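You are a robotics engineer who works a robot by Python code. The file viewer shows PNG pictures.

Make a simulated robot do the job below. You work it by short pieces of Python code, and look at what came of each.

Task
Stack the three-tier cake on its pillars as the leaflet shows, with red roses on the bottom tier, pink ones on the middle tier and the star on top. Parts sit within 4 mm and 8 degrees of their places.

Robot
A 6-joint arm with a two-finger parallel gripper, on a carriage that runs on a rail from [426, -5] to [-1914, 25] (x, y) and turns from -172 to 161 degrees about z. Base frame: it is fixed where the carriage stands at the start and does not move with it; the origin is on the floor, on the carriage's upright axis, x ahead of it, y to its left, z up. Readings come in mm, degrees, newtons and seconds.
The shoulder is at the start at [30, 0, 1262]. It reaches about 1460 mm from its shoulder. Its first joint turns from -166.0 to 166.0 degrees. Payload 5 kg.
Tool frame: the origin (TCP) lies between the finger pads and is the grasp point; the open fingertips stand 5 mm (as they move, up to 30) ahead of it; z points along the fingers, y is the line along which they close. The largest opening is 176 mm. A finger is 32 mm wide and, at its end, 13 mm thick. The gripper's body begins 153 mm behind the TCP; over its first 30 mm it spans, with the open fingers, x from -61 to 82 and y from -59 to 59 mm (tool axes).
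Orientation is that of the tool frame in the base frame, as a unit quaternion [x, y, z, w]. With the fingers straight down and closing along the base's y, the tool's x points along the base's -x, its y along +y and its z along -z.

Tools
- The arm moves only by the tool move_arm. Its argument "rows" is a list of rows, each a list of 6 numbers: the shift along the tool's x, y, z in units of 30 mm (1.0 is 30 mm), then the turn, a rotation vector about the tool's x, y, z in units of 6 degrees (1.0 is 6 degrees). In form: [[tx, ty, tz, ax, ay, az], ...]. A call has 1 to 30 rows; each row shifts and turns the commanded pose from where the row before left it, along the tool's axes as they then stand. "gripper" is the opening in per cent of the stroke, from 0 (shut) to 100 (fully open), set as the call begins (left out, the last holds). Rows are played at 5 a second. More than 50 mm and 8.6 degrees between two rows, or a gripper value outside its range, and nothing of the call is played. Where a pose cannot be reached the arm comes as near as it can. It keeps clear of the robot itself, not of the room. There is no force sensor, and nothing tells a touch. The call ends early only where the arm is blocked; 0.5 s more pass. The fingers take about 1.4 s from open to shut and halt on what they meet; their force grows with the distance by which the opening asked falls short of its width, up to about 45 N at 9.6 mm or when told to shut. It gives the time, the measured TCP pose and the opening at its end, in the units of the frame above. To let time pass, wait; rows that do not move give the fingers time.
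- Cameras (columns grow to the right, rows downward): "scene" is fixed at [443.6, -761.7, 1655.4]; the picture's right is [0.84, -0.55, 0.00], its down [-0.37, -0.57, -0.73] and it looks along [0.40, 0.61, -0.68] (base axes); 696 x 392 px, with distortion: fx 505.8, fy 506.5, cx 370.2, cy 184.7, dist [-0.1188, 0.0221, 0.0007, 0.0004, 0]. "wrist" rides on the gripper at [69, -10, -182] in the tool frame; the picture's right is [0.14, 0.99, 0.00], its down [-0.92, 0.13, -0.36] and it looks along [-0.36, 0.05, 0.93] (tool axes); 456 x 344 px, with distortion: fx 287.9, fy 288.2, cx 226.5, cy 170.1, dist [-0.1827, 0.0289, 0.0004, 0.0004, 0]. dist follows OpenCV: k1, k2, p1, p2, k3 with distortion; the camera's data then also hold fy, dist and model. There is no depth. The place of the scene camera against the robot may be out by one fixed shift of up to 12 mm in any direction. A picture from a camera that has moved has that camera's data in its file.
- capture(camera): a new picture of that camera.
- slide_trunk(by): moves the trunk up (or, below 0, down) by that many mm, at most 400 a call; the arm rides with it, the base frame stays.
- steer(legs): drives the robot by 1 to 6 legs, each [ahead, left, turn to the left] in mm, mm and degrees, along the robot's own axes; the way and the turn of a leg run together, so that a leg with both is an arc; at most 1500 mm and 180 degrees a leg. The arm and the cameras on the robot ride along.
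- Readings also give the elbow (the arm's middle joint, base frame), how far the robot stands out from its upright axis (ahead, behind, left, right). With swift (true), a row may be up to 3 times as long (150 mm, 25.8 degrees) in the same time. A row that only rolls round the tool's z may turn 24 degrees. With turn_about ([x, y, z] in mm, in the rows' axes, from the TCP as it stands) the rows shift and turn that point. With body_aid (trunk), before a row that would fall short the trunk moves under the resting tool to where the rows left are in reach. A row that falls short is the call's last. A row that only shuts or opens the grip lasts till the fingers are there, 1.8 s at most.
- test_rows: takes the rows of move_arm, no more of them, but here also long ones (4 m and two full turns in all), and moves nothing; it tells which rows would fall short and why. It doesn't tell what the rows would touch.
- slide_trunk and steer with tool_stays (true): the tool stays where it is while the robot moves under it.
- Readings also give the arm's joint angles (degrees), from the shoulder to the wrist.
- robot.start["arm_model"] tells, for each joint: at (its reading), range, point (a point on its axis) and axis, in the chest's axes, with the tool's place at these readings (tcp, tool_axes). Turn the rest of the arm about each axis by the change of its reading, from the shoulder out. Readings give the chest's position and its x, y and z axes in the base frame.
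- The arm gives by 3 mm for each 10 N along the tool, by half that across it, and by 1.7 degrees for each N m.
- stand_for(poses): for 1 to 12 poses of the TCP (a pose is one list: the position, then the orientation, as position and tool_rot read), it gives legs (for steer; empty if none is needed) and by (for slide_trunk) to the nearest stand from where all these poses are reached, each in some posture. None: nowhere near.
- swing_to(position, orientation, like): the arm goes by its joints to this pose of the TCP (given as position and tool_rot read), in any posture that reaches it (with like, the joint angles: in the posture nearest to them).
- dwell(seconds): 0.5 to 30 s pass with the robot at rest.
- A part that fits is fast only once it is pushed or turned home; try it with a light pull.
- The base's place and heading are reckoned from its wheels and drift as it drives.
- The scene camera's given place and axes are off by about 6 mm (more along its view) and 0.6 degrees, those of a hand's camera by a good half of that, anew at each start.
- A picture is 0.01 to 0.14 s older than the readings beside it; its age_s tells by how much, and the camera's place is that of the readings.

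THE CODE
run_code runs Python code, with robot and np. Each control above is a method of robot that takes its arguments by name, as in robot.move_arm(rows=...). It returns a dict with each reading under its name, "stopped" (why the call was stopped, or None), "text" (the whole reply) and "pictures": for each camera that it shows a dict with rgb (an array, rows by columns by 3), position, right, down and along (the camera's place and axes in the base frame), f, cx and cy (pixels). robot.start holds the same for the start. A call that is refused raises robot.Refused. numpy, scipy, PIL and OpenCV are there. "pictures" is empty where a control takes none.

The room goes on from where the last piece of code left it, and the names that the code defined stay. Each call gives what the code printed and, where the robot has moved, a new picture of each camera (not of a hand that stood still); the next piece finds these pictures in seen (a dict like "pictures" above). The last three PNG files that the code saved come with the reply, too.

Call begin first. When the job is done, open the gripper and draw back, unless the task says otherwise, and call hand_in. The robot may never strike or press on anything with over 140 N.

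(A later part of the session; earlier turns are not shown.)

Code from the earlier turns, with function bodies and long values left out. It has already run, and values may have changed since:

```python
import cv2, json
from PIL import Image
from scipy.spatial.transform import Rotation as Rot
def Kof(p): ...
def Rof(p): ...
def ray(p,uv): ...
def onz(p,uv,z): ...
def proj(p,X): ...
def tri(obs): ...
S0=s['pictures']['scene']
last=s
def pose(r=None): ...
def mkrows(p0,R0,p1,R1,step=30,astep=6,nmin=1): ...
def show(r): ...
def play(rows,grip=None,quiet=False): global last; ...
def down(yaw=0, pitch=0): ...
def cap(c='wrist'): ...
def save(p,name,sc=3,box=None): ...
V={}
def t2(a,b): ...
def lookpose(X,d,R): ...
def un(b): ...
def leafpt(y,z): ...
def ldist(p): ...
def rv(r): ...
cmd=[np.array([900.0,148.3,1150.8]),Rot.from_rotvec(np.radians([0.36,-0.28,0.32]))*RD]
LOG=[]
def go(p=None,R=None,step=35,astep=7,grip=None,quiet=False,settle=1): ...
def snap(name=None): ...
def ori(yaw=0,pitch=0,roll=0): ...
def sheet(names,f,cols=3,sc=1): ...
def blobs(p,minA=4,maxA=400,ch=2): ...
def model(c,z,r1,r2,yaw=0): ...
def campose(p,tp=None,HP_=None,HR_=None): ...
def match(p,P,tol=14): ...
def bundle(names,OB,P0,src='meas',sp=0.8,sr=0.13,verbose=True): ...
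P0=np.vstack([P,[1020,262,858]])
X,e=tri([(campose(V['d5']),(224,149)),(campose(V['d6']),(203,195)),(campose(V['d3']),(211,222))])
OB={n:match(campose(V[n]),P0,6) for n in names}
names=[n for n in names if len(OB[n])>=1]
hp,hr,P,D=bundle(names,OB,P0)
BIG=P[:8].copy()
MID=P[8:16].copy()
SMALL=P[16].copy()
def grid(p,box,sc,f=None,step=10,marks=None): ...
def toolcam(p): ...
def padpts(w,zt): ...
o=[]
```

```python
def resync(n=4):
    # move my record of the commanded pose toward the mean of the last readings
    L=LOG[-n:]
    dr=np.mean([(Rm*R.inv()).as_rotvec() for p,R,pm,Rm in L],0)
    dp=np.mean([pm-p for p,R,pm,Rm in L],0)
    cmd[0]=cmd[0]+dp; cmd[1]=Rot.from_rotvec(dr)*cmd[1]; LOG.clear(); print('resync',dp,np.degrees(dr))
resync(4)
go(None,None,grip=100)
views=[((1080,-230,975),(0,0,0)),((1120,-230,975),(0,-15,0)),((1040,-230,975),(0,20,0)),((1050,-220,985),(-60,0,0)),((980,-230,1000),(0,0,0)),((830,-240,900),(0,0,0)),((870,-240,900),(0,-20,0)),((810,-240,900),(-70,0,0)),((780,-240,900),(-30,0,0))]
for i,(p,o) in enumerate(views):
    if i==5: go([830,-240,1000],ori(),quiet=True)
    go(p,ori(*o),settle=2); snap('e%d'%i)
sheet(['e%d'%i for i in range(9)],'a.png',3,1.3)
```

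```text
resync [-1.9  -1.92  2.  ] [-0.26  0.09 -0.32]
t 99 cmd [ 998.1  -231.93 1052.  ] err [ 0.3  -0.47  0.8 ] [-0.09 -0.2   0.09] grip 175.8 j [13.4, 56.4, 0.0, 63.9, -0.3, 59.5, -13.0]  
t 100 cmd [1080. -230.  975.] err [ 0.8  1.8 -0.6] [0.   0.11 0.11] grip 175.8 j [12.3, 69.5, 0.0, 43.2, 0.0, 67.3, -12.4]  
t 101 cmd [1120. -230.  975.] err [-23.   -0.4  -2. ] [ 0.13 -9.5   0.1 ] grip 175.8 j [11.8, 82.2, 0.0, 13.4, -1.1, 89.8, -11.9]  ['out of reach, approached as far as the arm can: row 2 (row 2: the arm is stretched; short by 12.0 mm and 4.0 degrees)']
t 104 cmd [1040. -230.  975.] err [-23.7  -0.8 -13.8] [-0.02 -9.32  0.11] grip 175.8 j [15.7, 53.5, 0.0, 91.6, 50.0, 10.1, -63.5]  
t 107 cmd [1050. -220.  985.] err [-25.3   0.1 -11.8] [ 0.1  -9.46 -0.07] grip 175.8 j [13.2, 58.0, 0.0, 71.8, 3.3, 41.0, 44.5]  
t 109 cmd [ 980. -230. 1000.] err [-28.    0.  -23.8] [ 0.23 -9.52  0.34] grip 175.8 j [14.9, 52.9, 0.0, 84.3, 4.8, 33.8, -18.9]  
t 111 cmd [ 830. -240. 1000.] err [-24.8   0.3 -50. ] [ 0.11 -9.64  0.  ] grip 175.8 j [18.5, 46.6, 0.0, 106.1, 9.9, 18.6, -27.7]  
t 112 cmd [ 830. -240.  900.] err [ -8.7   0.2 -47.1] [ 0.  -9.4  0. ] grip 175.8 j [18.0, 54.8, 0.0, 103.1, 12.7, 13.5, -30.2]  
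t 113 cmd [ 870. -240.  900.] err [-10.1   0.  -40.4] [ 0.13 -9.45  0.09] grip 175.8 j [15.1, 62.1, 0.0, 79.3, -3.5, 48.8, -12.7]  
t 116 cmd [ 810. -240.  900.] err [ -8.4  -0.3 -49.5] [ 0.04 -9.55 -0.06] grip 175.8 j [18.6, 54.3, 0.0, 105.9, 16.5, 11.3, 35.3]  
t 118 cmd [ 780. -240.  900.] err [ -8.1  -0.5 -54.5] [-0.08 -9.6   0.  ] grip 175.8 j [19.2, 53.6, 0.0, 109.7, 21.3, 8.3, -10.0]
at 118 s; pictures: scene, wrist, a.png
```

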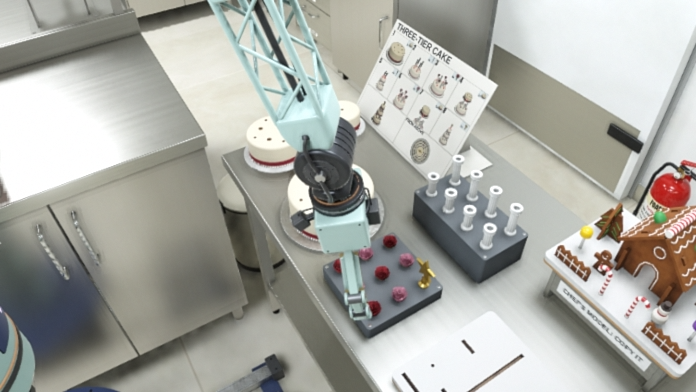

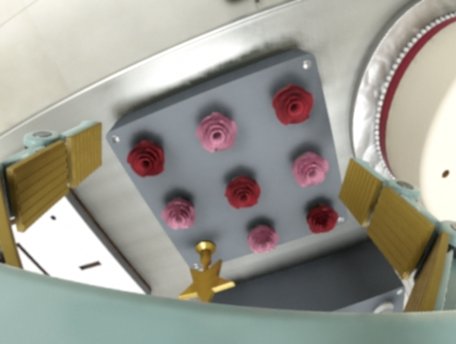

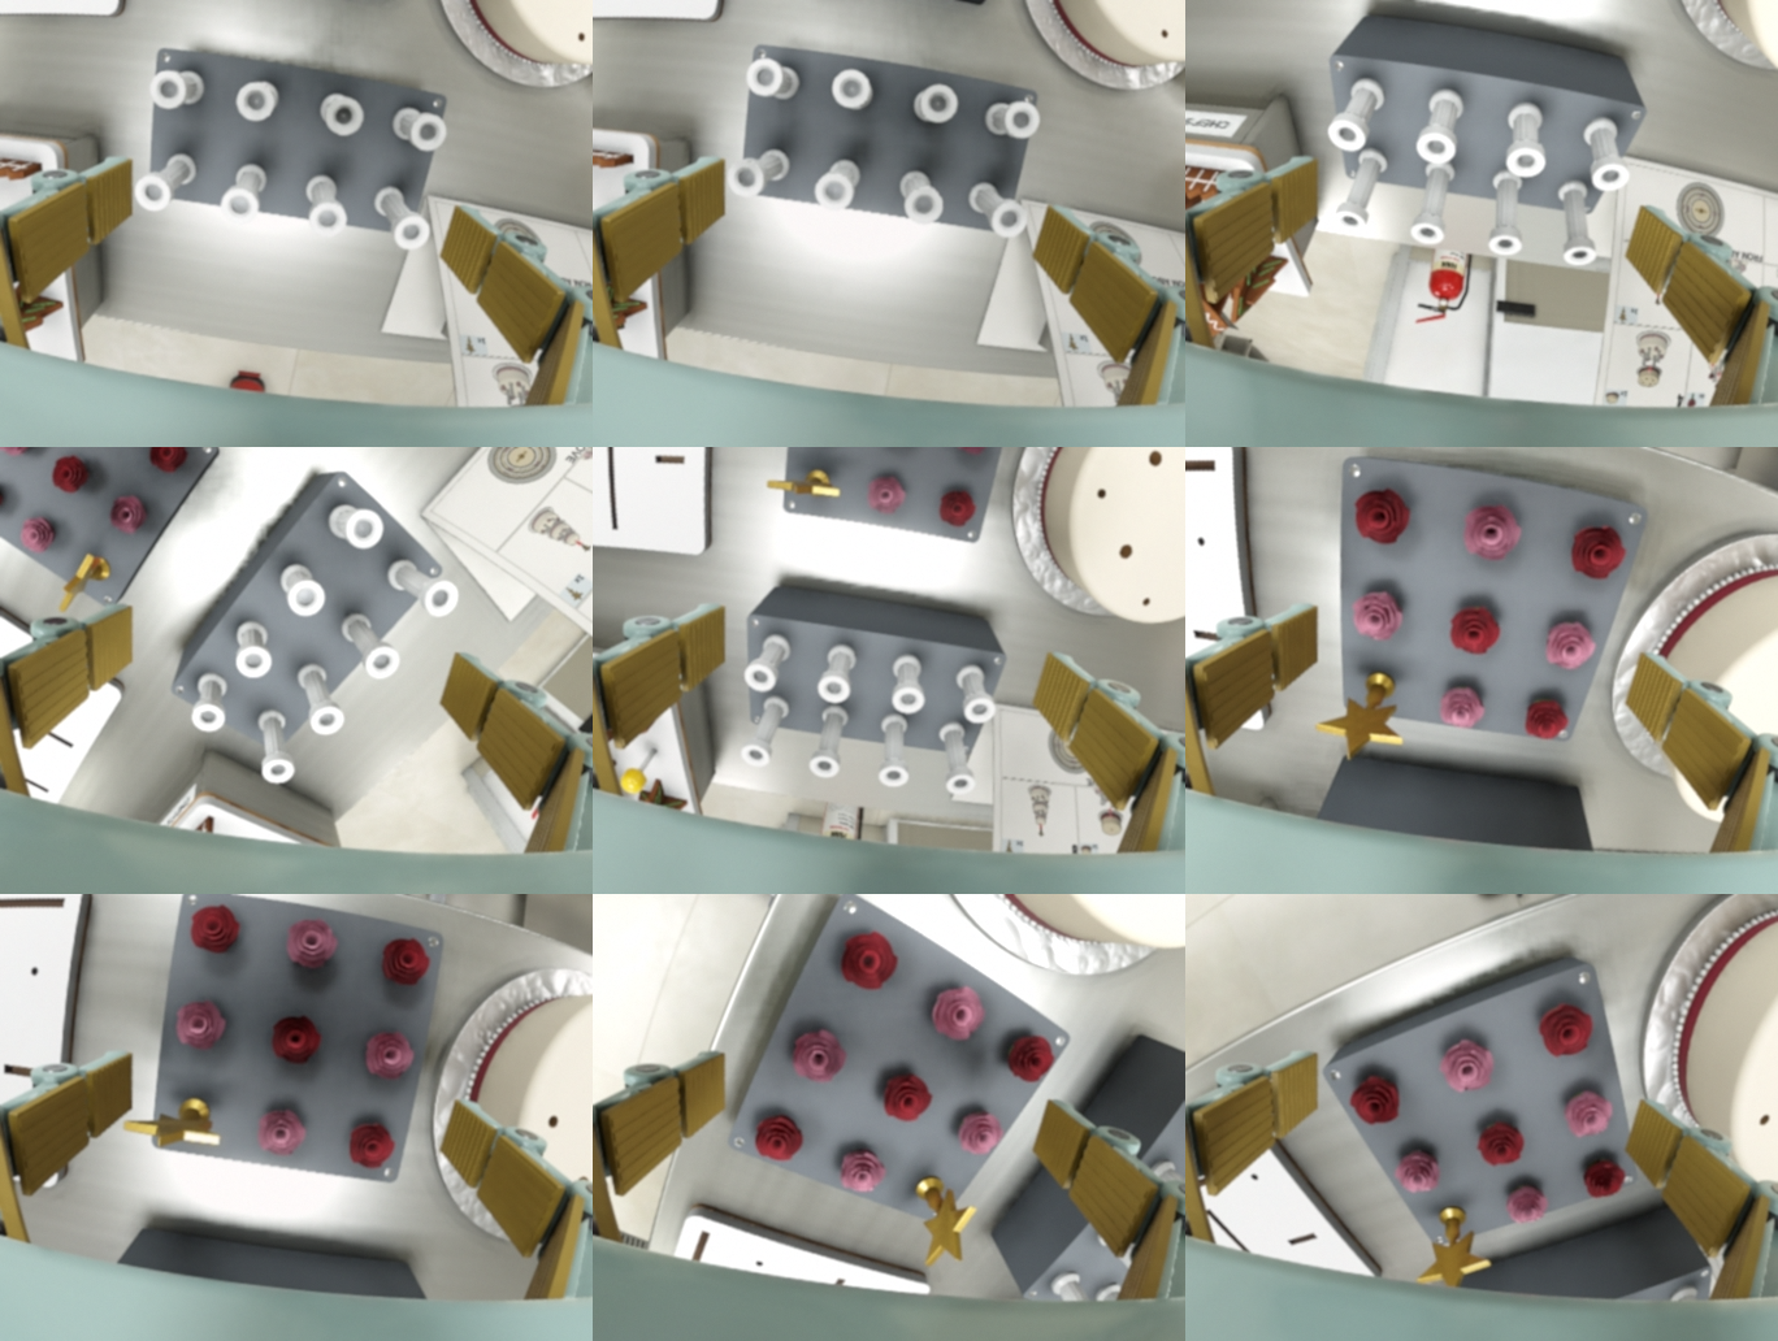

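```python
class Miss(Exception): pass
def go(p=None,R=None,step=35,astep=7,grip=None,quiet=False,settle=1,tol=6):
    p=cmd[0].copy() if p is None else np.array(p,float); R=cmd[1] if R is None else R
    rows=mkrows(cmd[0],cmd[1],p,R,step,astep)+[[0.]*6]*settle
    global last
    for i in range(0,len(rows),30):
        kw={} if grip is None else dict(gripper=float(grip))
        r=last=robot.move_arm(rows=rows[i:i+30],**kw)
        extra=[l for l in r['text'].split('\n') if 'short' in l or 'block' in l or 'reach' in l]
        if r['stopped'] or extra:
            cmd[0],cmd[1]=pose(r); LOG.clear(); raise Miss(r['text'])
    cmd[0]=p;cmd[1]=R
    pm,Rm=pose(r); e=pm-p; er=np.degrees((Rm*R.inv()).as_rotvec())
    LOG.append((p.copy(),R,pm,Rm))
    if not quiet: print('t %.0f'%r['t'],'cmd',p,'err',e,er,'grip',r['grip_width'],'j',r['joint angles'])
    if np.linalg.norm(e)>tol or np.linalg.norm(er)>2: raise Miss('off by %s %s'%(e,er))
    return r
cmd[0],cmd[1]=pose();LOG.clear()
go(cmd[0]+[0,0,150])
go([800,-200,1150],ori())
go([800,100,1250],ori())
S=cap('scene')
a=grid(S0,(200,80,560,350),2,step=0);b=grid(S,(200,80,560,350),2,step=0)
d=np.clip(np.abs(a.astype(float)-b*a.mean()/b.mean())*3,0,255).astype(np.uint8)
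Image.fromarray(np.vstack([np.hstack([a,b]),np.hstack([d,np.hstack([grid(S0,(400,245,445,305),8,step=0),grid(S,(400,245,445,305),8,step=0)]).repeat(1,0)[:480].__array__()[np.clip(np.arange(540),0,479)]])])).save('a.png')
```

```text
t 119 cmd [ 771.9 -240.5  995.5] err [ 1.5 -1.4 -0.9] [-0.18  0.16 -0.16] grip 175.8 j [19.2, 41.9, 0.0, 109.9, 8.9, 19.5, 2.7]
t 121 cmd [ 800. -200. 1150.] err [ 2.3 -0.5  0. ] [0.   0.34 0.34] grip 175.8 j [14.6, 35.9, 0.0, 95.9, 0.0, 48.3, -14.9]
t 124 cmd [ 800.  100. 1250.] err [-0.3  1.7  0.4] [-0.11  0.11  0.23] grip 175.8 j [-7.4, 29.7, 0.0, 93.8, -0.1, 56.7, 7.4]
at 124 s; pictures: scene, wrist, a.png
```

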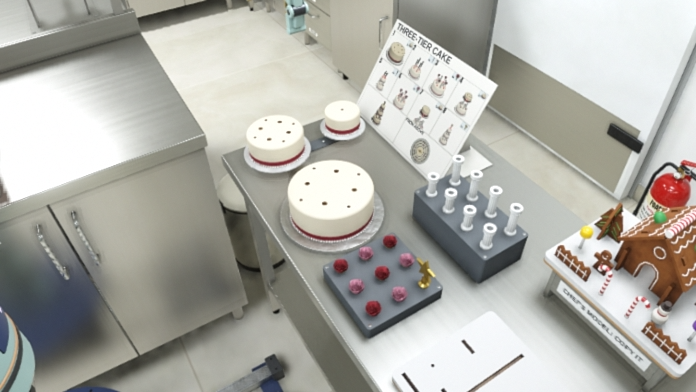

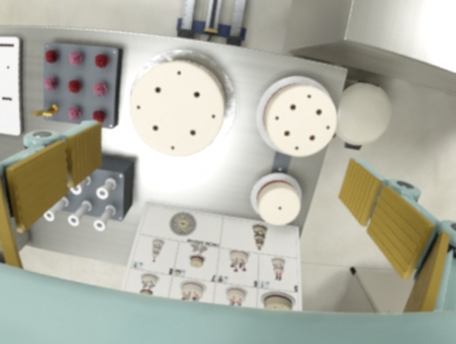

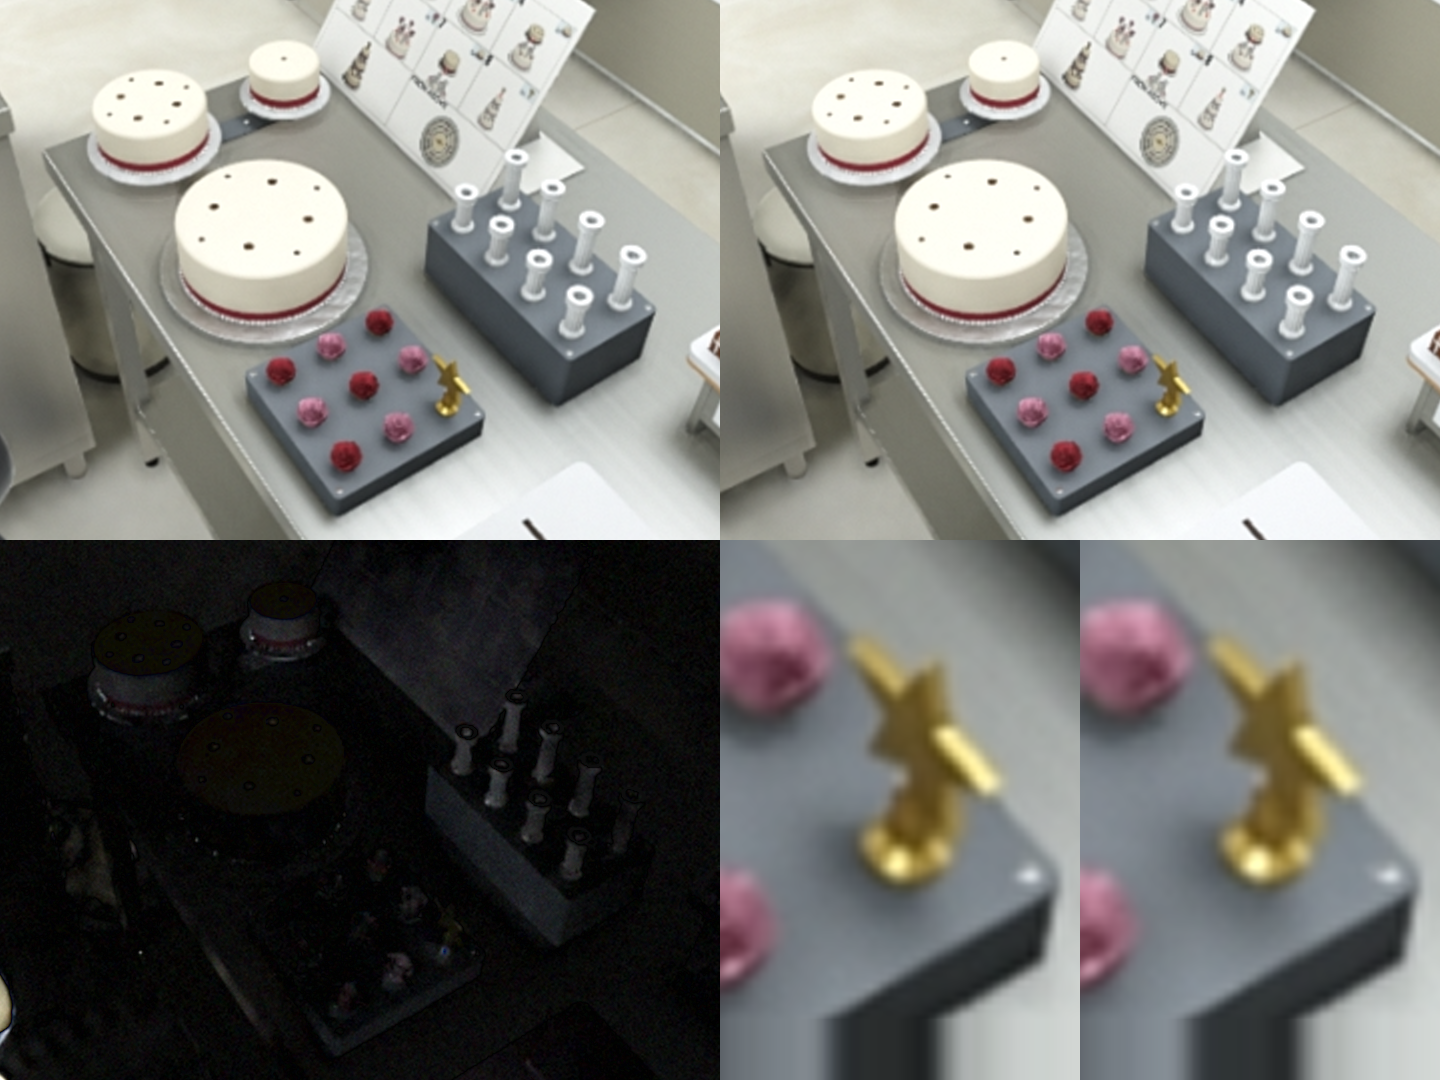

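```python
resync(3)
def U(x,y,i,sc=1.3,cols=3): return np.array([(x+.5)/sc-.5-456*(i%cols),(y+.5)/sc-.5-344*(i//cols)])
clk={'S0':[(169,89,0),(766,77,1),(1348,133,2),(208,715,3),(760,676,4)],
'S1':[(256,101,0),(850,88,1),(1435,147,2),(254,660,3),(833,687,4)],
'S2':[(344,115,0),(939,103,1),(1525,161,2),(307,597,3),(908,698,4)],
'S3':[(429,132,0),(1022,120,1),(1610,176,2),(364,528,3),(979,708,4)],
'L0':[(153,192,0),(746,177,1),(1350,220,2),(278,769,3),(756,754,4)],
'L1':[(239,204,0),(834,190,1),(1427,232,2),(326,719,3),(824,765,4)],
'L2':[(327,217,0),(923,204,1),(1504,244,2),(382,661,3),(893,775,4)],
'L3':[(411,231,0),(1007,218,1),(1579,255,2),(441,598,3),(960,784,4)]}
PIL={}
for k,l in clk.items():
    X,e=tri([(campose(V['e%d'%i]),U(x,y,i)) for x,y,i in l]);PIL[k]=X;print(k,X,e)
clk={'r00':[(1381,516,5),(214,926,6),(778,1139,7),(1375,1100,8)],'p01':[(1491,533,5),(311,940,6),(818,1058,7),(1467,1069,8)],'r02':[(1600,553,5),(407,961,6),(869,961,7),(1568,1032,8)],
'p10':[(1377,619,5),(199,1024,6),(862,1174,7),(1417,1175,8)],'r11':[(1474,633,5),(296,1039,6),(908,1102,7),(1500,1147,8)],'p12':[(1572,649,5),(391,1055,6),(961,1016,7),(1591,1117,8)],
'p21':[(1462,712,5),(281,1134,6),(981,1137,7),(1526,1209,8)],'r22':[(1548,724,5),(372,1147,6),(1032,1060,7),(1606,1183,8)],
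'scr00':[(1356,469,5),(193,901,6),(739,1141,7),(1335,1074,8)],'scr02':[(1634,518,5),(433,942,6),(851,907,7),(1583,978,8)],'scr22':[(387,1172,6),(1060,1041,7),(1628,1180,8)],
'starbase':[(1381,685,5),(195,1112,6),(930,1189,7),(1452,1216,8)],'startipL':[(1318,726,5),(125,1126,6),(1418,1279,8)],'startipR':[(1402,741,5),(218,1140,6),(1489,1264,8),(975,1210,7)]}
ROS={}
for k,l in clk.items():
    X,e=tri([(campose(V['e%d'%i]),U(x,y,i)) for x,y,i in l]);ROS[k]=X;print(k,X,e)
for l in [[(167,59,0),(762,56,1),(1340,66,2),(180,688,3),(756,623,4)],[(437,104,0),(1029,99,1),(1636,114,2),(342,483,3),(996,660,4)]]:
    print(tri([(campose(V['e%d'%i]),U(x,y,i)) for x,y,i in l]))
```

```text
resync [ 1.17 -0.07 -0.17] [-0.1   0.21  0.14]
S0 [1032.3  -324.25  892.51] [0.75 0.16 0.52 0.44 1.11]
S1 [1033.12 -262.67  893.34] [1.58 1.2  1.14 1.08 1.39]
S2 [1033.84 -200.15  893.52] [1.17 0.44 1.09 1.2  1.41]
S3 [1034.72 -137.79  893.35] [1.96 0.32 1.22 0.52 1.85]
L0 [1102.21 -325.2   913.56] [0.77 0.96 0.5  0.66 0.52]
L1 [1102.27 -263.38  914.42] [0.75 0.64 0.52 0.46 0.63]
L2 [1103.01 -201.57  914.94] [1.1  0.97 1.05 1.28 0.66]
L3 [1104.07 -139.91  915.41] [1.34 1.76 0.62 1.12 0.29]
r00 [ 761.61 -303.16  812.62] [0.9  0.75 0.83 1.07]
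p01 [ 762.73 -241.64  816.36] [0.34 0.35 0.43 0.39]
r02 [ 763.99 -179.4   814.85] [0.27 0.33 0.63 0.34]
p10 [ 823.8  -303.88  814.71] [0.85 0.2  0.43 0.96]
r11 [ 824.68 -242.64  815.15] [0.13 1.02 1.48 1.36]
p12 [ 825.27 -180.38  816.65] [0.2  0.43 1.62 1.2 ]
p21 [ 886.09 -243.32  815.44] [0.69 1.11 0.98 1.12]
r22 [ 886.59 -181.14  815.5 ] [0.69 0.5  0.94 0.42]
scr00 [ 739.76 -324.71  795.97] [0.49 0.73 0.65 0.02]
scr02 [ 742.3  -157.8   796.24] [0.41 0.76 0.81 0.71]
scr22 [ 908.78 -160.49  798.21] [0.6  0.39 0.26]
starbase [ 883.61 -303.83  800.38] [0.22 0.64 1.28 1.01]
startipL [ 886.68 -332.75  849.96] [0.51 0.14 0.41]
startipR [ 885.56 -277.33  854.94] [0.76 0.26 0.5  1.45]
(array([1011.25, -345.75,  839.35]), array([1.18, 1.07, 1.17, 1.06, 0.67]))
(array([1013.44, -116.09,  840.3 ]), array([1.56, 0.44, 0.44, 0.75, 1.89]))
at 124 s; pictures: none, as the robot has not moved
```

```python
def circ(c,r,z,n=48): 
    a=np.linspace(0,2*np.pi,n,endpoint=False); return np.c_[c[0]+r*np.cos(a),c[1]+r*np.sin(a),np.full(n,z)]
DD=dict(zip(names,D))
def cp(n):
    p=V[n]
    if n in DD:
        d=DD[n];pm,Rm=p['meas'];return campose(p,(pm+d[:3],Rot.from_rotvec(np.radians(d[3:]))*Rm))
    return campose(p)
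def over(n,circs,sc=4,pad=14,f=None,size=None):
    q=cp(n) if isinstance(n,str) else n
    ms=[(proj(q,c),col) for c,col in zip(circs,[(255,0,0),(0,160,0),(0,0,255),(255,0,255),(0,200,200),(255,128,0)]*5)]
    al=np.vstack([m for m,_ in ms]);lo=al.min(0)-pad;hi=al.max(0)+pad
    if size: c=(lo+hi)/2;lo=c-np.array(size)//2;lo=lo.astype(int);hi=lo+size
    return grid(q,(*lo,*hi),sc,f,step=20,marks=ms)
cB=BIG.mean(0);cM=MID.mean(0)
cs=[circ(cM,70,857.9-3),circ(cM,70,790),circ(cM,85,780)]
Image.fromarray(np.vstack([np.hstack([over(n,cs,size=(180,180)) for n in nn]) for nn in(['d4','d7'],['d8','d6'])])).save('a.png')
cs=[circ(SMALL,45,848-3),circ(SMALL,45,790),circ(SMALL,60,780)]
Image.fromarray(np.vstack([np.hstack([over(n,cs,5,size=(130,130)) for n in nn]) for nn in(['d4','d5'],['d8','d6'])])).save('b.png')
X=PIL['L2'];Y=PIL['S2']
cs=[circ(X,12,X[2],16),circ(X,12,839,16),circ(Y,12,Y[2],16),circ(Y,12,839,16)]
Image.fromarray(np.hstack([over(n,cs,7,size=(90,160)) for n in ['e0','e2']])).save('c.png')
```

```text
at 124 s; pictures: a.png, b.png, c.png
```

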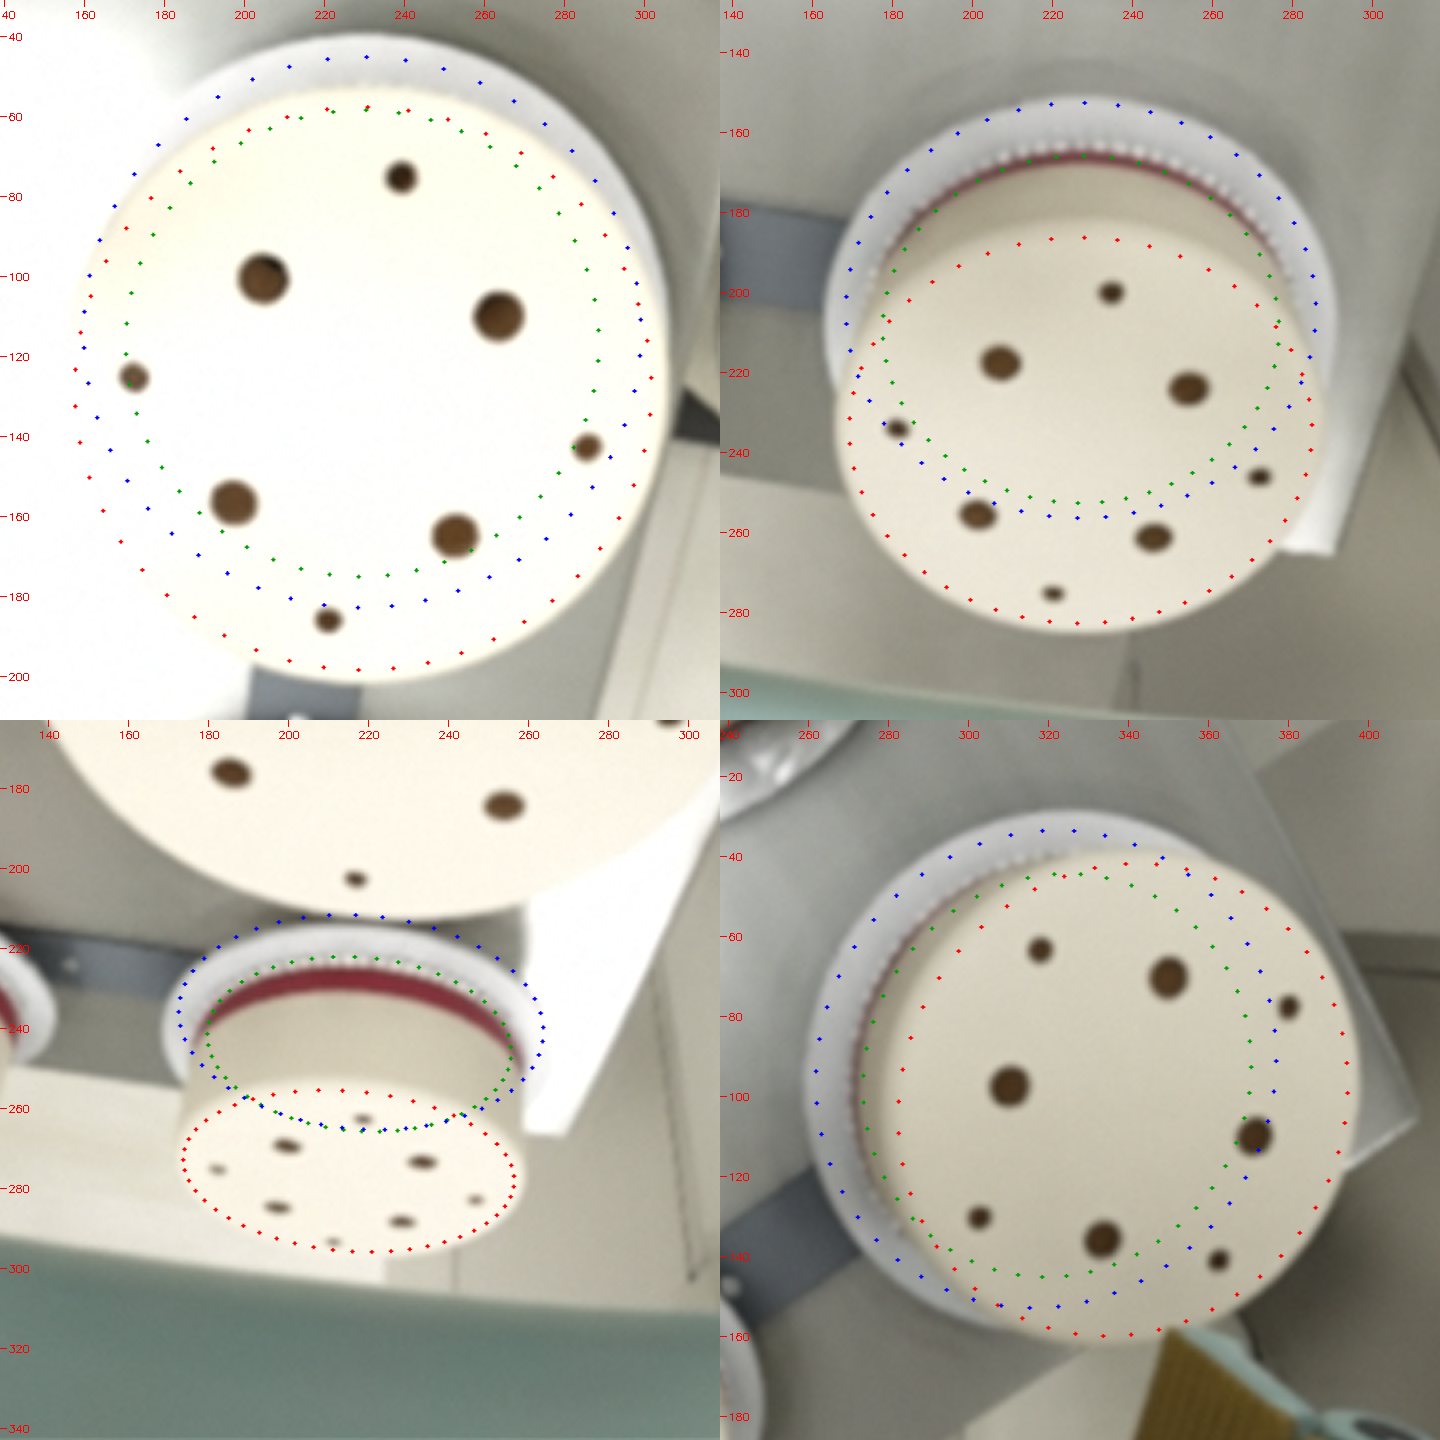

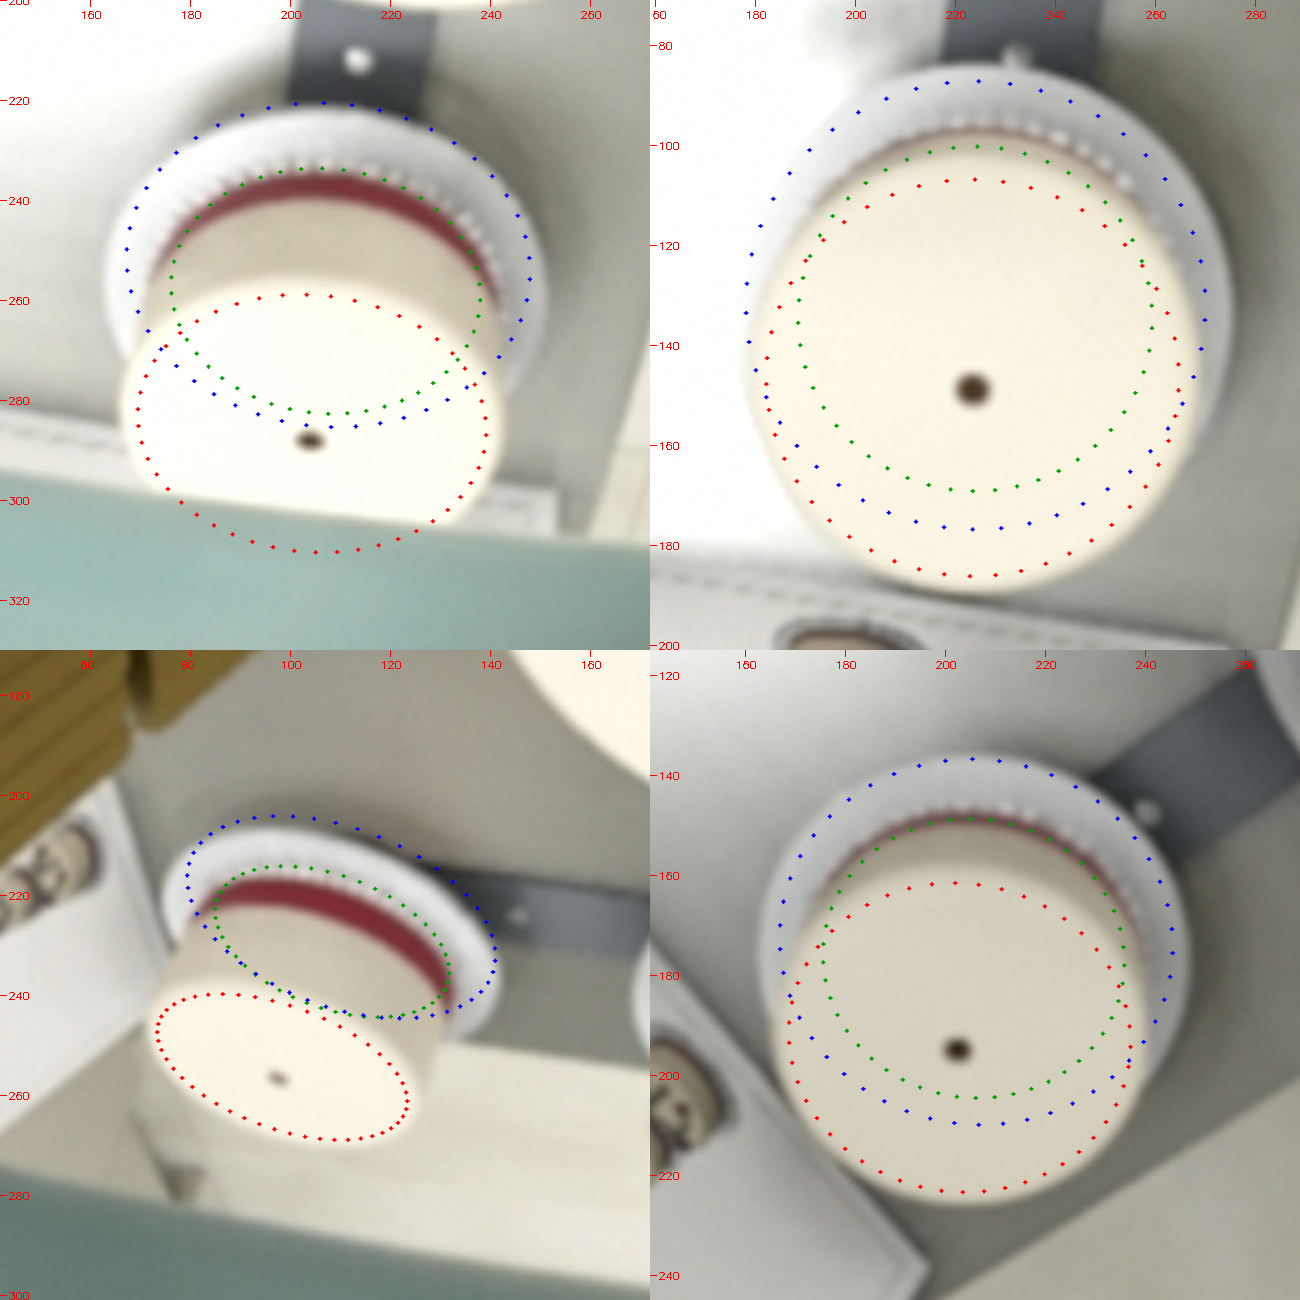

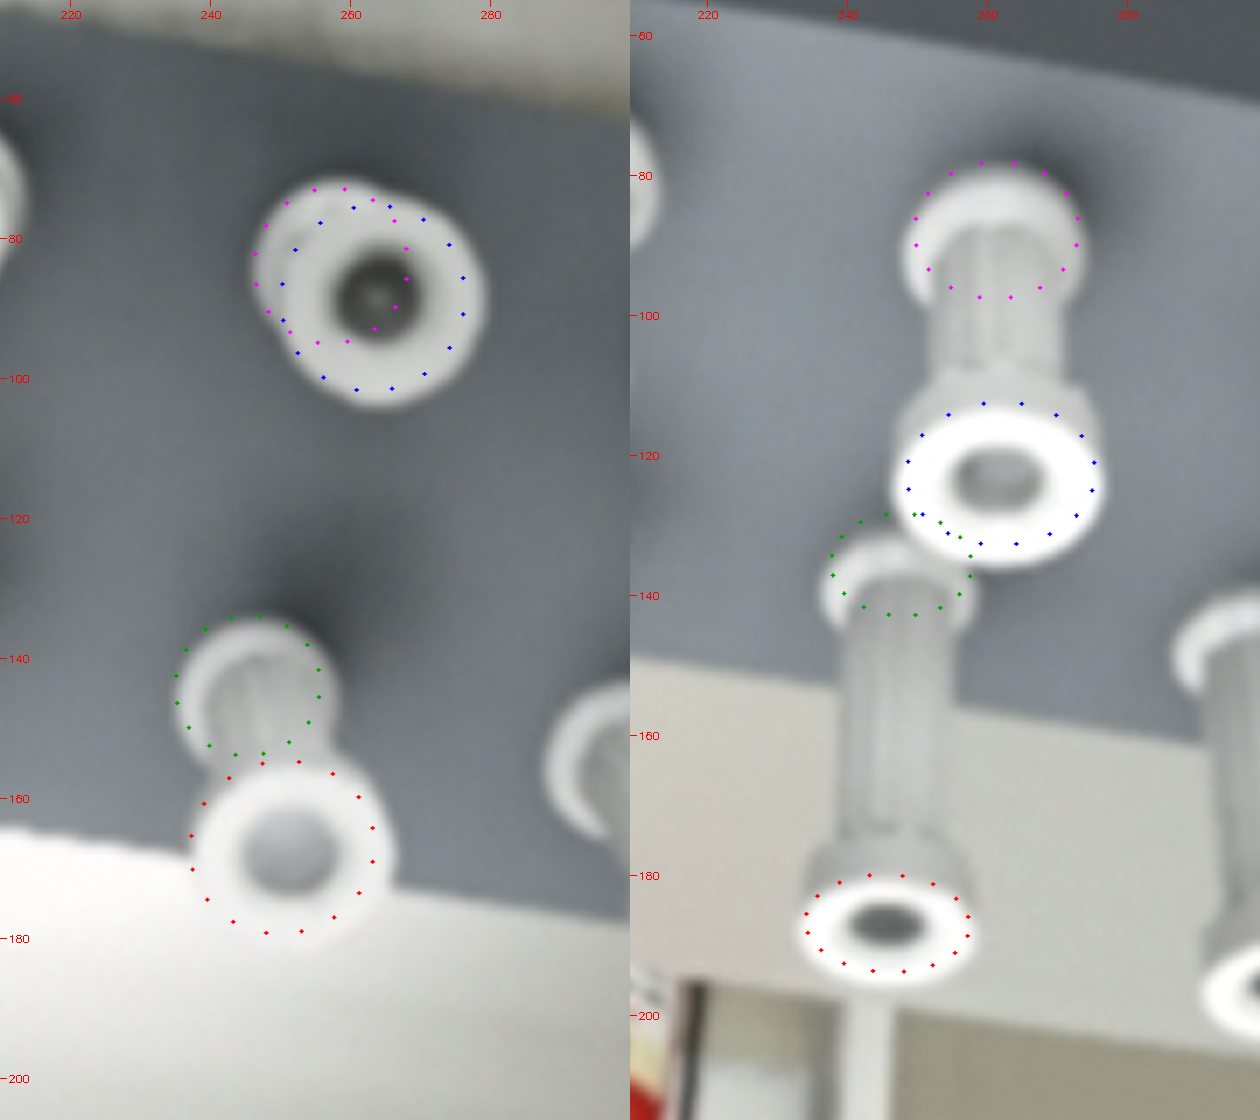

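```python
q=campose(snap('h0'))
grid(q,(200,0,456,180),5,'a.png',step=20)
grid(S,(0,0,300,330),4,'b.png',step=20)
print(onz(S,(205,137),900),onz(S,(205,137),850),onz(S,(205,137),750))
```

```text
[640.68 290.84 900.  ] [653.73 360.51 850.  ] [679.82 499.84 750.  ]
at 124 s; pictures: a.png, b.png
```

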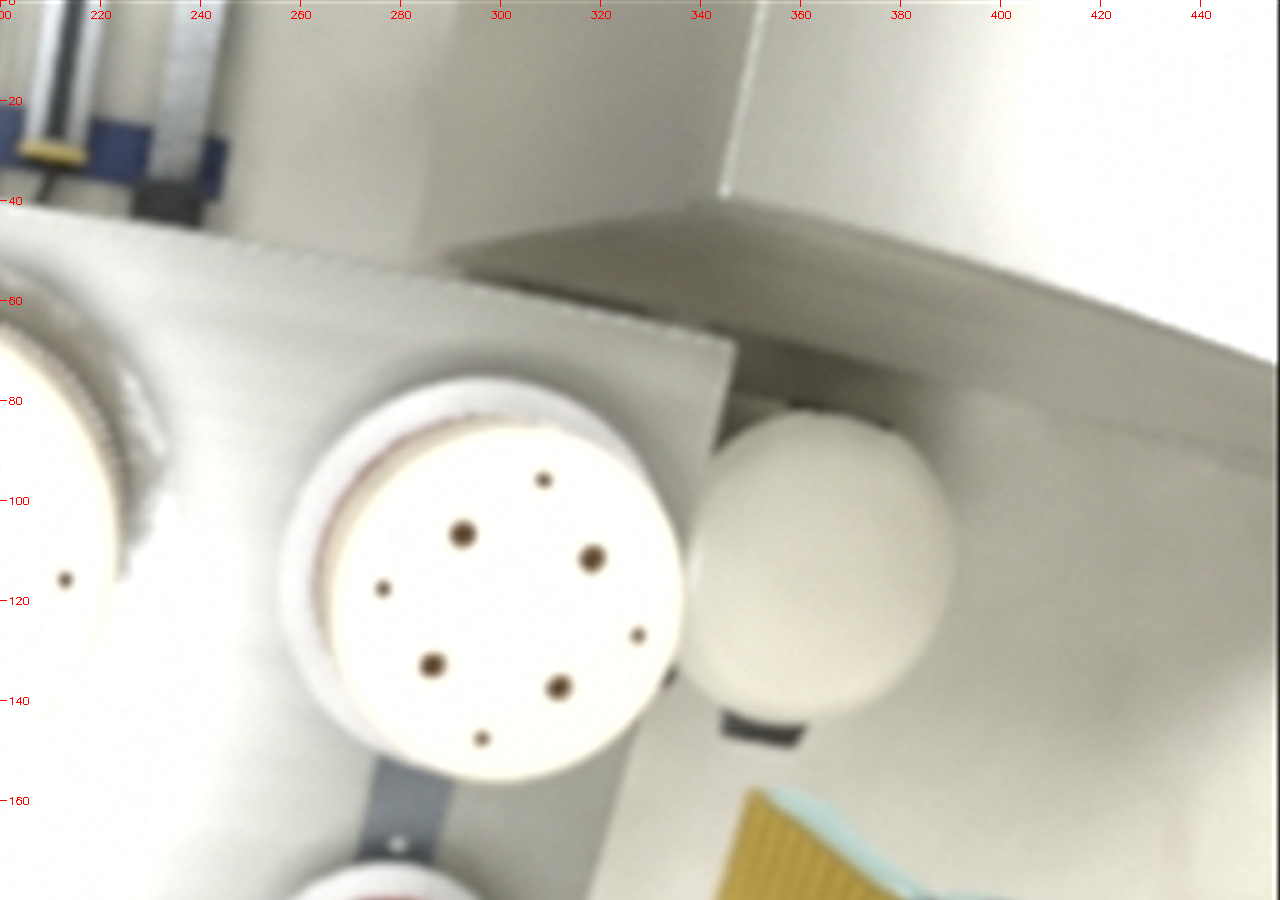

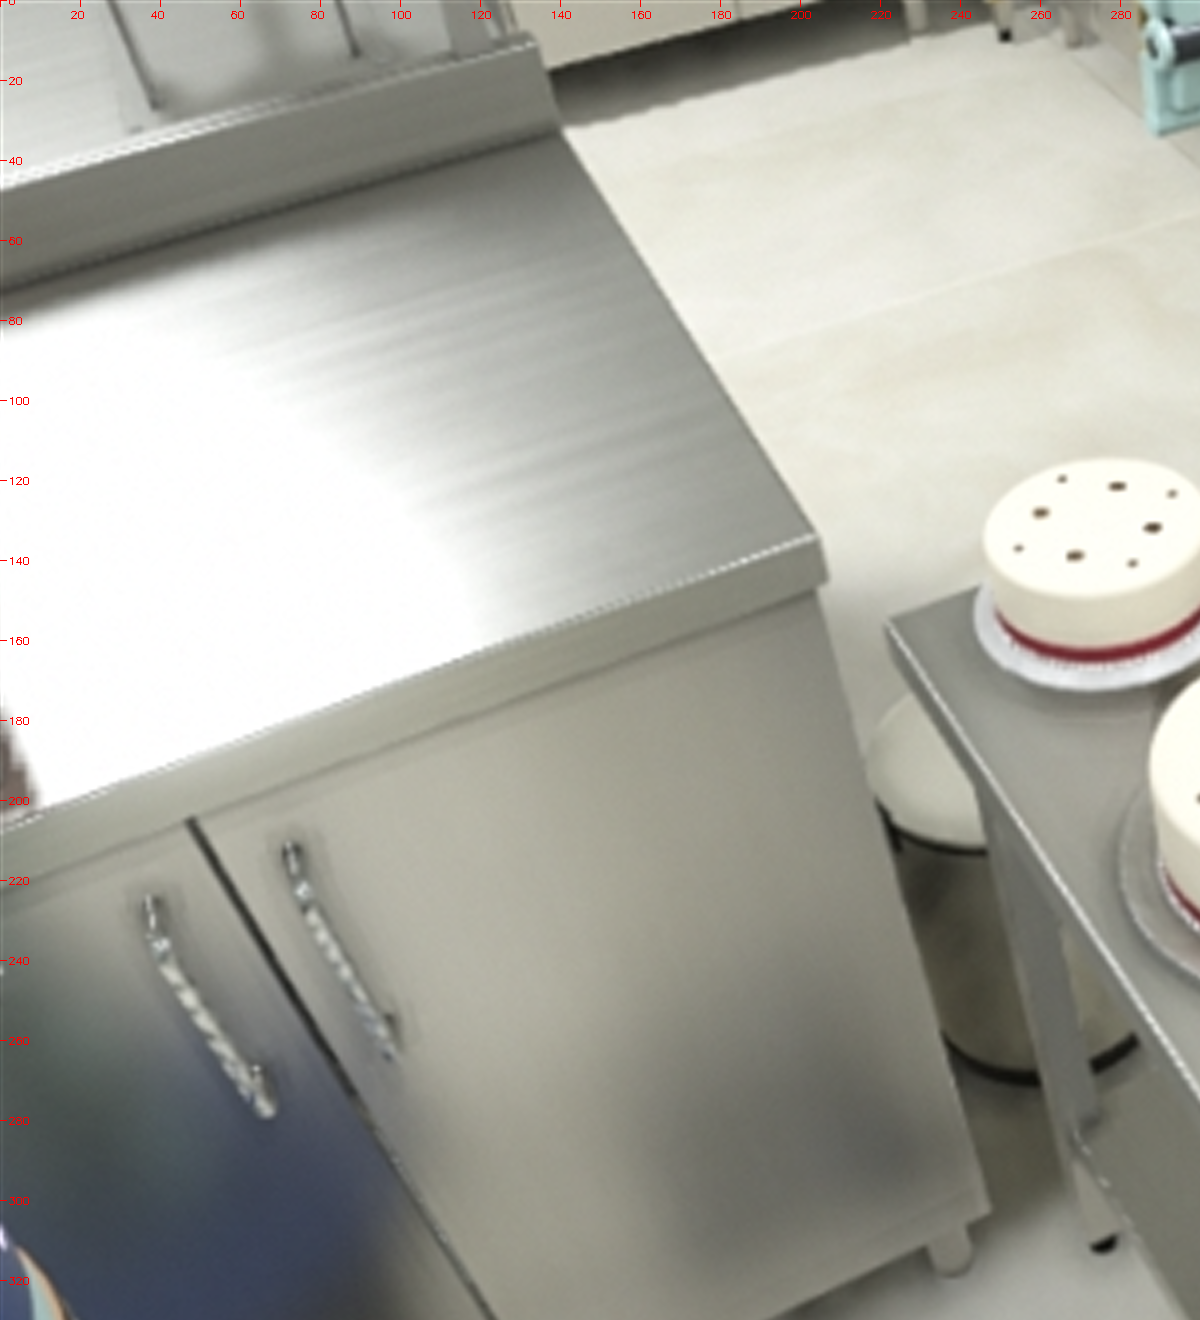

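```python
def test(wps):
    p,R=cmd; rows=[]
    for p1,R1 in wps:
        p1=np.array(p1,float); rows+=mkrows(p,R,p1,R1,150,20); p,R=p1,R1
    t=robot.test_rows(rows=rows); print(len(rows),t['text'])
wps=[((620,170,1000),ori(15)),((620,170,850),ori(15,10)),((630,172,785),ori(15,65))]
test(wps)
```

```text
7 every row is in reach
at 124 s; pictures: scene, wrist
```

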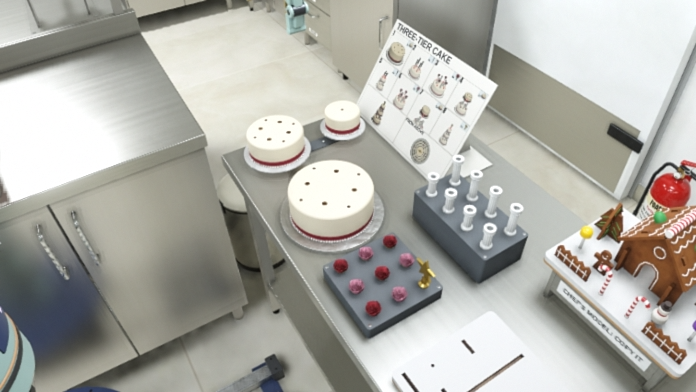

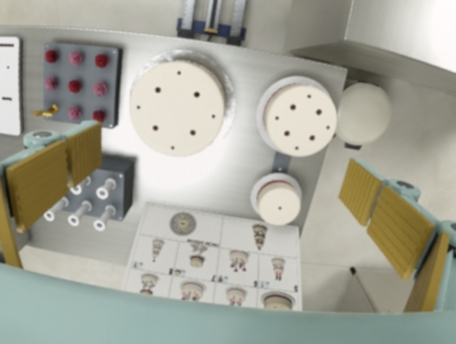

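```python
az=lambda p: np.degrees(np.arctan2(p[1],p[0]))
go((620,166,1000),ori(15),grip=80)
go((620,166,870),ori(15,10),astep=4)
go((625,167.5,830),ori(15,40),astep=3)
go((630,169,785),ori(15,65),astep=3,settle=2)
p=snap('side0')
Image.fromarray(p['rgb'][::-1,::-1][90:260,60:400]).resize((340*4,170*4),Image.BICUBIC).save('a.png')
```

```text
t 126 cmd [ 620.  166. 1000.] err [-0.2  0.8  0.2] [0.   0.   0.06] grip 140.8 j [-15.7, 35.8, 0.0, 125.1, 0.2, 19.2, 0.7]
t 128 cmd [620. 166. 870.] err [0.1 1.5 1.4] [ 0.3   0.09 -0.09] grip 140.8 j [-15.8, 47.3, 0.0, 132.4, -0.7, -9.8, 1.5]
t 130 cmd [625.  167.5 830. ] err [1.9 1.7 0.8] [-0.06  0.38  0.15] grip 140.8 j [-16.1, 62.8, 0.0, 146.6, 0.7, -69.0, 0.5]
Traceback (most recent call last):
  File "code23", line 6, in <module>
    go((630,169,785),ori(15,65),astep=3,settle=2)
    ~~^^^^^^^^^^^^^^^^^^^^^^^^^^^^^^^^^^^^^^^^^^^
  File "code18", line 12, in go
    cmd[0],cmd[1]=pose(r); LOG.clear(); raise Miss(r['text'])
                                        ^^^^^^^^^^^^^^^^^^^^^
Miss: t: 130.8
position: [627.1, 169.1, 828.1]
tool_rot: [-0.122, 0.93, 0.047, 0.342]
grip_width: 140.8
joint angles: [-16.1, 63.7, 0.0, 146.6, 0.5, -70.8, 0.7]
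elbow: [608.3, 168.2, 1509.3]
out of reach, approached as far as the arm can: row 1 (row 1: joint 3 at its end (1 is at the shoulder); short by 3.0 mm and 2.0 degrees)
joints allow a turn about the tool's z of: [170.0, -170.0]
trunk travel left (down, up): [-229.0, 121.0]
robot x, y, heading: [0.4, 0.5, -0.1]
stands out: [703.0, 2145.0, 351.0, 247.0]
chest position: [-0.1, -0.1, 1263.0]
chest axes: [[1.0, 0.0, 0.0], [0.0, 1.0, 0.0], [0.0, 0.0, 1.0]]
at 131 s; pictures: scene, wrist
```

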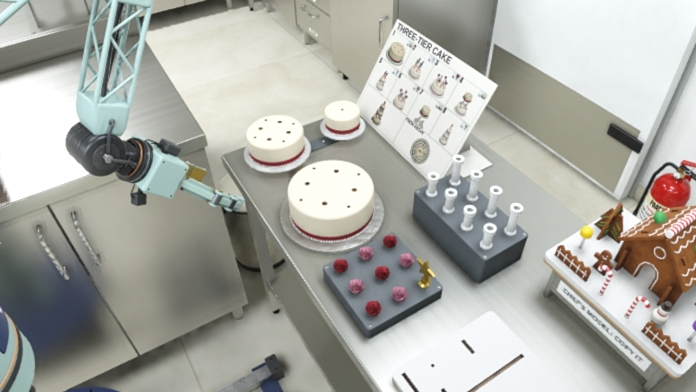

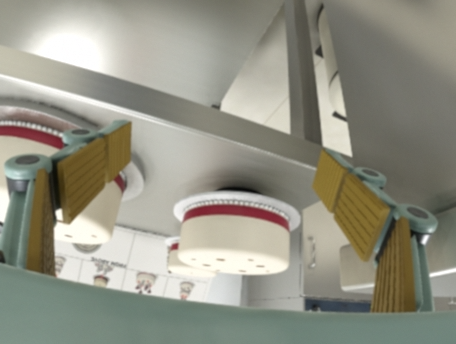

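```python
go((625,167.5,770),ori(15,40),astep=3)
go((630,169,750),ori(15,61),astep=3,settle=2)
p=snap('side0');print(p['position'])
Image.fromarray(p['rgb'][::-1,::-1][50:220,60:400]).resize((340*4,170*4),Image.BICUBIC).save('a.png')
```

```text
t 132 cmd [625.  167.5 770. ] err [-0.6  0.6 -0.8] [ 0.02 -0.23  0.16] grip 140.8 j [-16.1, 70.2, 0.0, 143.5, 0.7, -73.9, 0.5]
t 134 cmd [630. 169. 750.] err [-1.8 -0.9  0.8] [-0.04 -0.26  0.29] grip 140.8 j [-16.2, 86.5, 0.0, 141.7, 1.0, -109.5, 0.8]
[445.2 109.2 779.1]
at 134 s; pictures: scene, wrist, a.png
```

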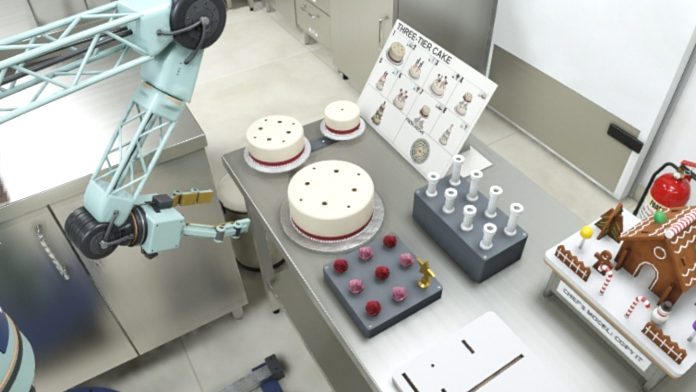

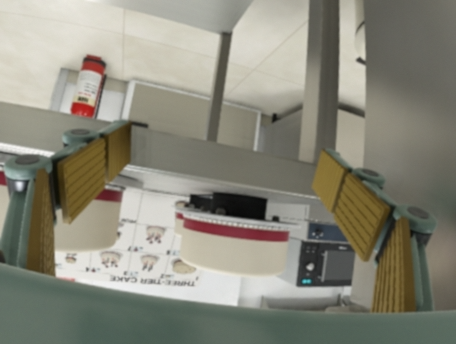

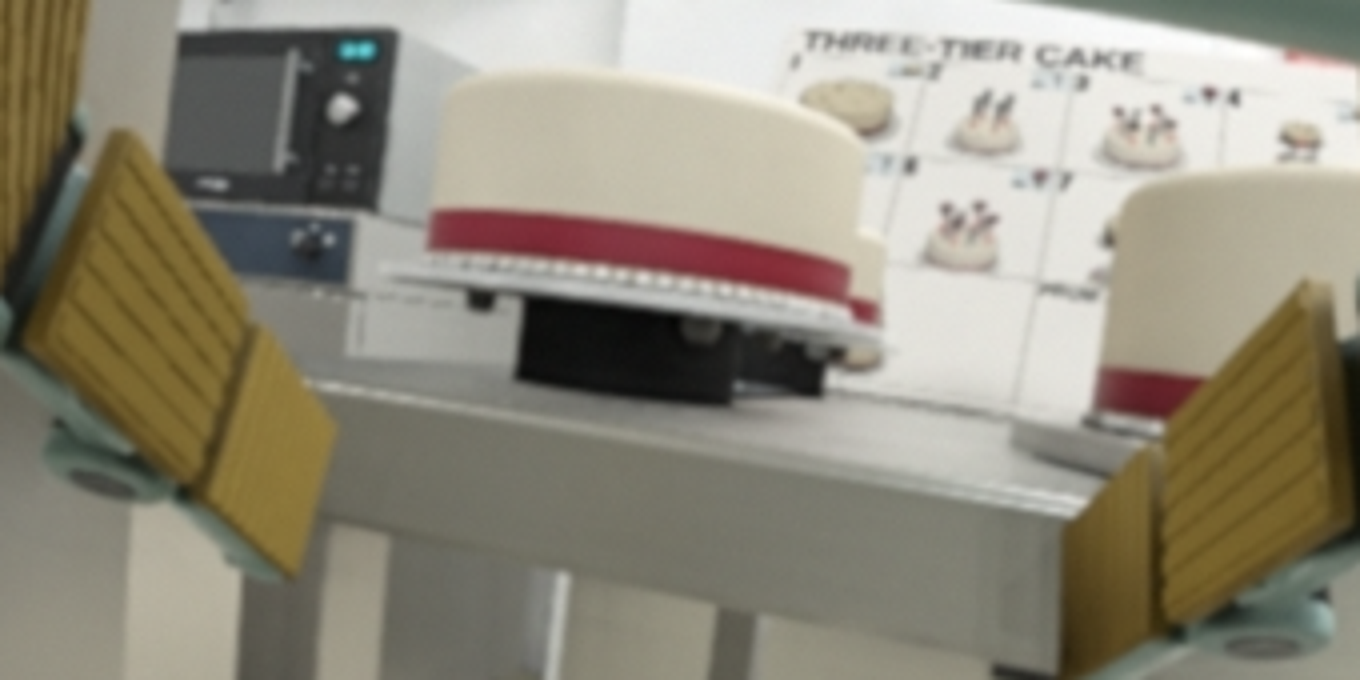

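```python
def snapavg(name,n=4):
    ps=[snap() for i in range(n)]; p=ps[0]; p['rgb']=np.mean([q['rgb'] for q in ps],0).round().astype(np.uint8); V[name]=p; return p
snapavg('side0')
go((655,215,750),ori(8,60),astep=3,settle=2);snapavg('side1')
go((655,150,750),ori(30,60),astep=3,settle=2);snapavg('side2')
def pegs(c,r,z,yaw):
    return model(c,z,r,r,yaw)[:4]
def flip(o): return o[::-1,::-1]
ims=[]
for n in ['side0','side1','side2']:
    q=cp(n); c=proj(q,[cM[0],cM[1],785])[0]
    ms=[(proj(q,pegs(cM,56,781,-0.7)),(255,0,0)),(proj(q,circ(cM,90,788,36)),(0,160,0)),(proj(q,pegs(SMALL,39,781,-0.7)),(255,0,255))]
    ims.append(grid(q,(c[0]-85,c[1]-30,c[0]+85,c[1]+25),8,step=10,marks=ms)[:440,:1360])
Image.fromarray(np.vstack(ims)).save('a.png')
```

```text
t 135 cmd [655. 215. 750.] err [-1.1 -0.7  0.3] [ 0.05 -0.43  0.22] grip 140.8 j [-27.1, 82.6, 0.0, 137.8, 16.5, -99.1, 12.3]
t 137 cmd [655. 150. 750.] err [-0.3 -0.7 -0.6] [-0.24 -0.31 -0.47] grip 142.2 j [-1.3, 82.9, 0.0, 138.6, -24.3, -97.7, -18.7]
at 137 s; pictures: scene, wrist, a.png
```

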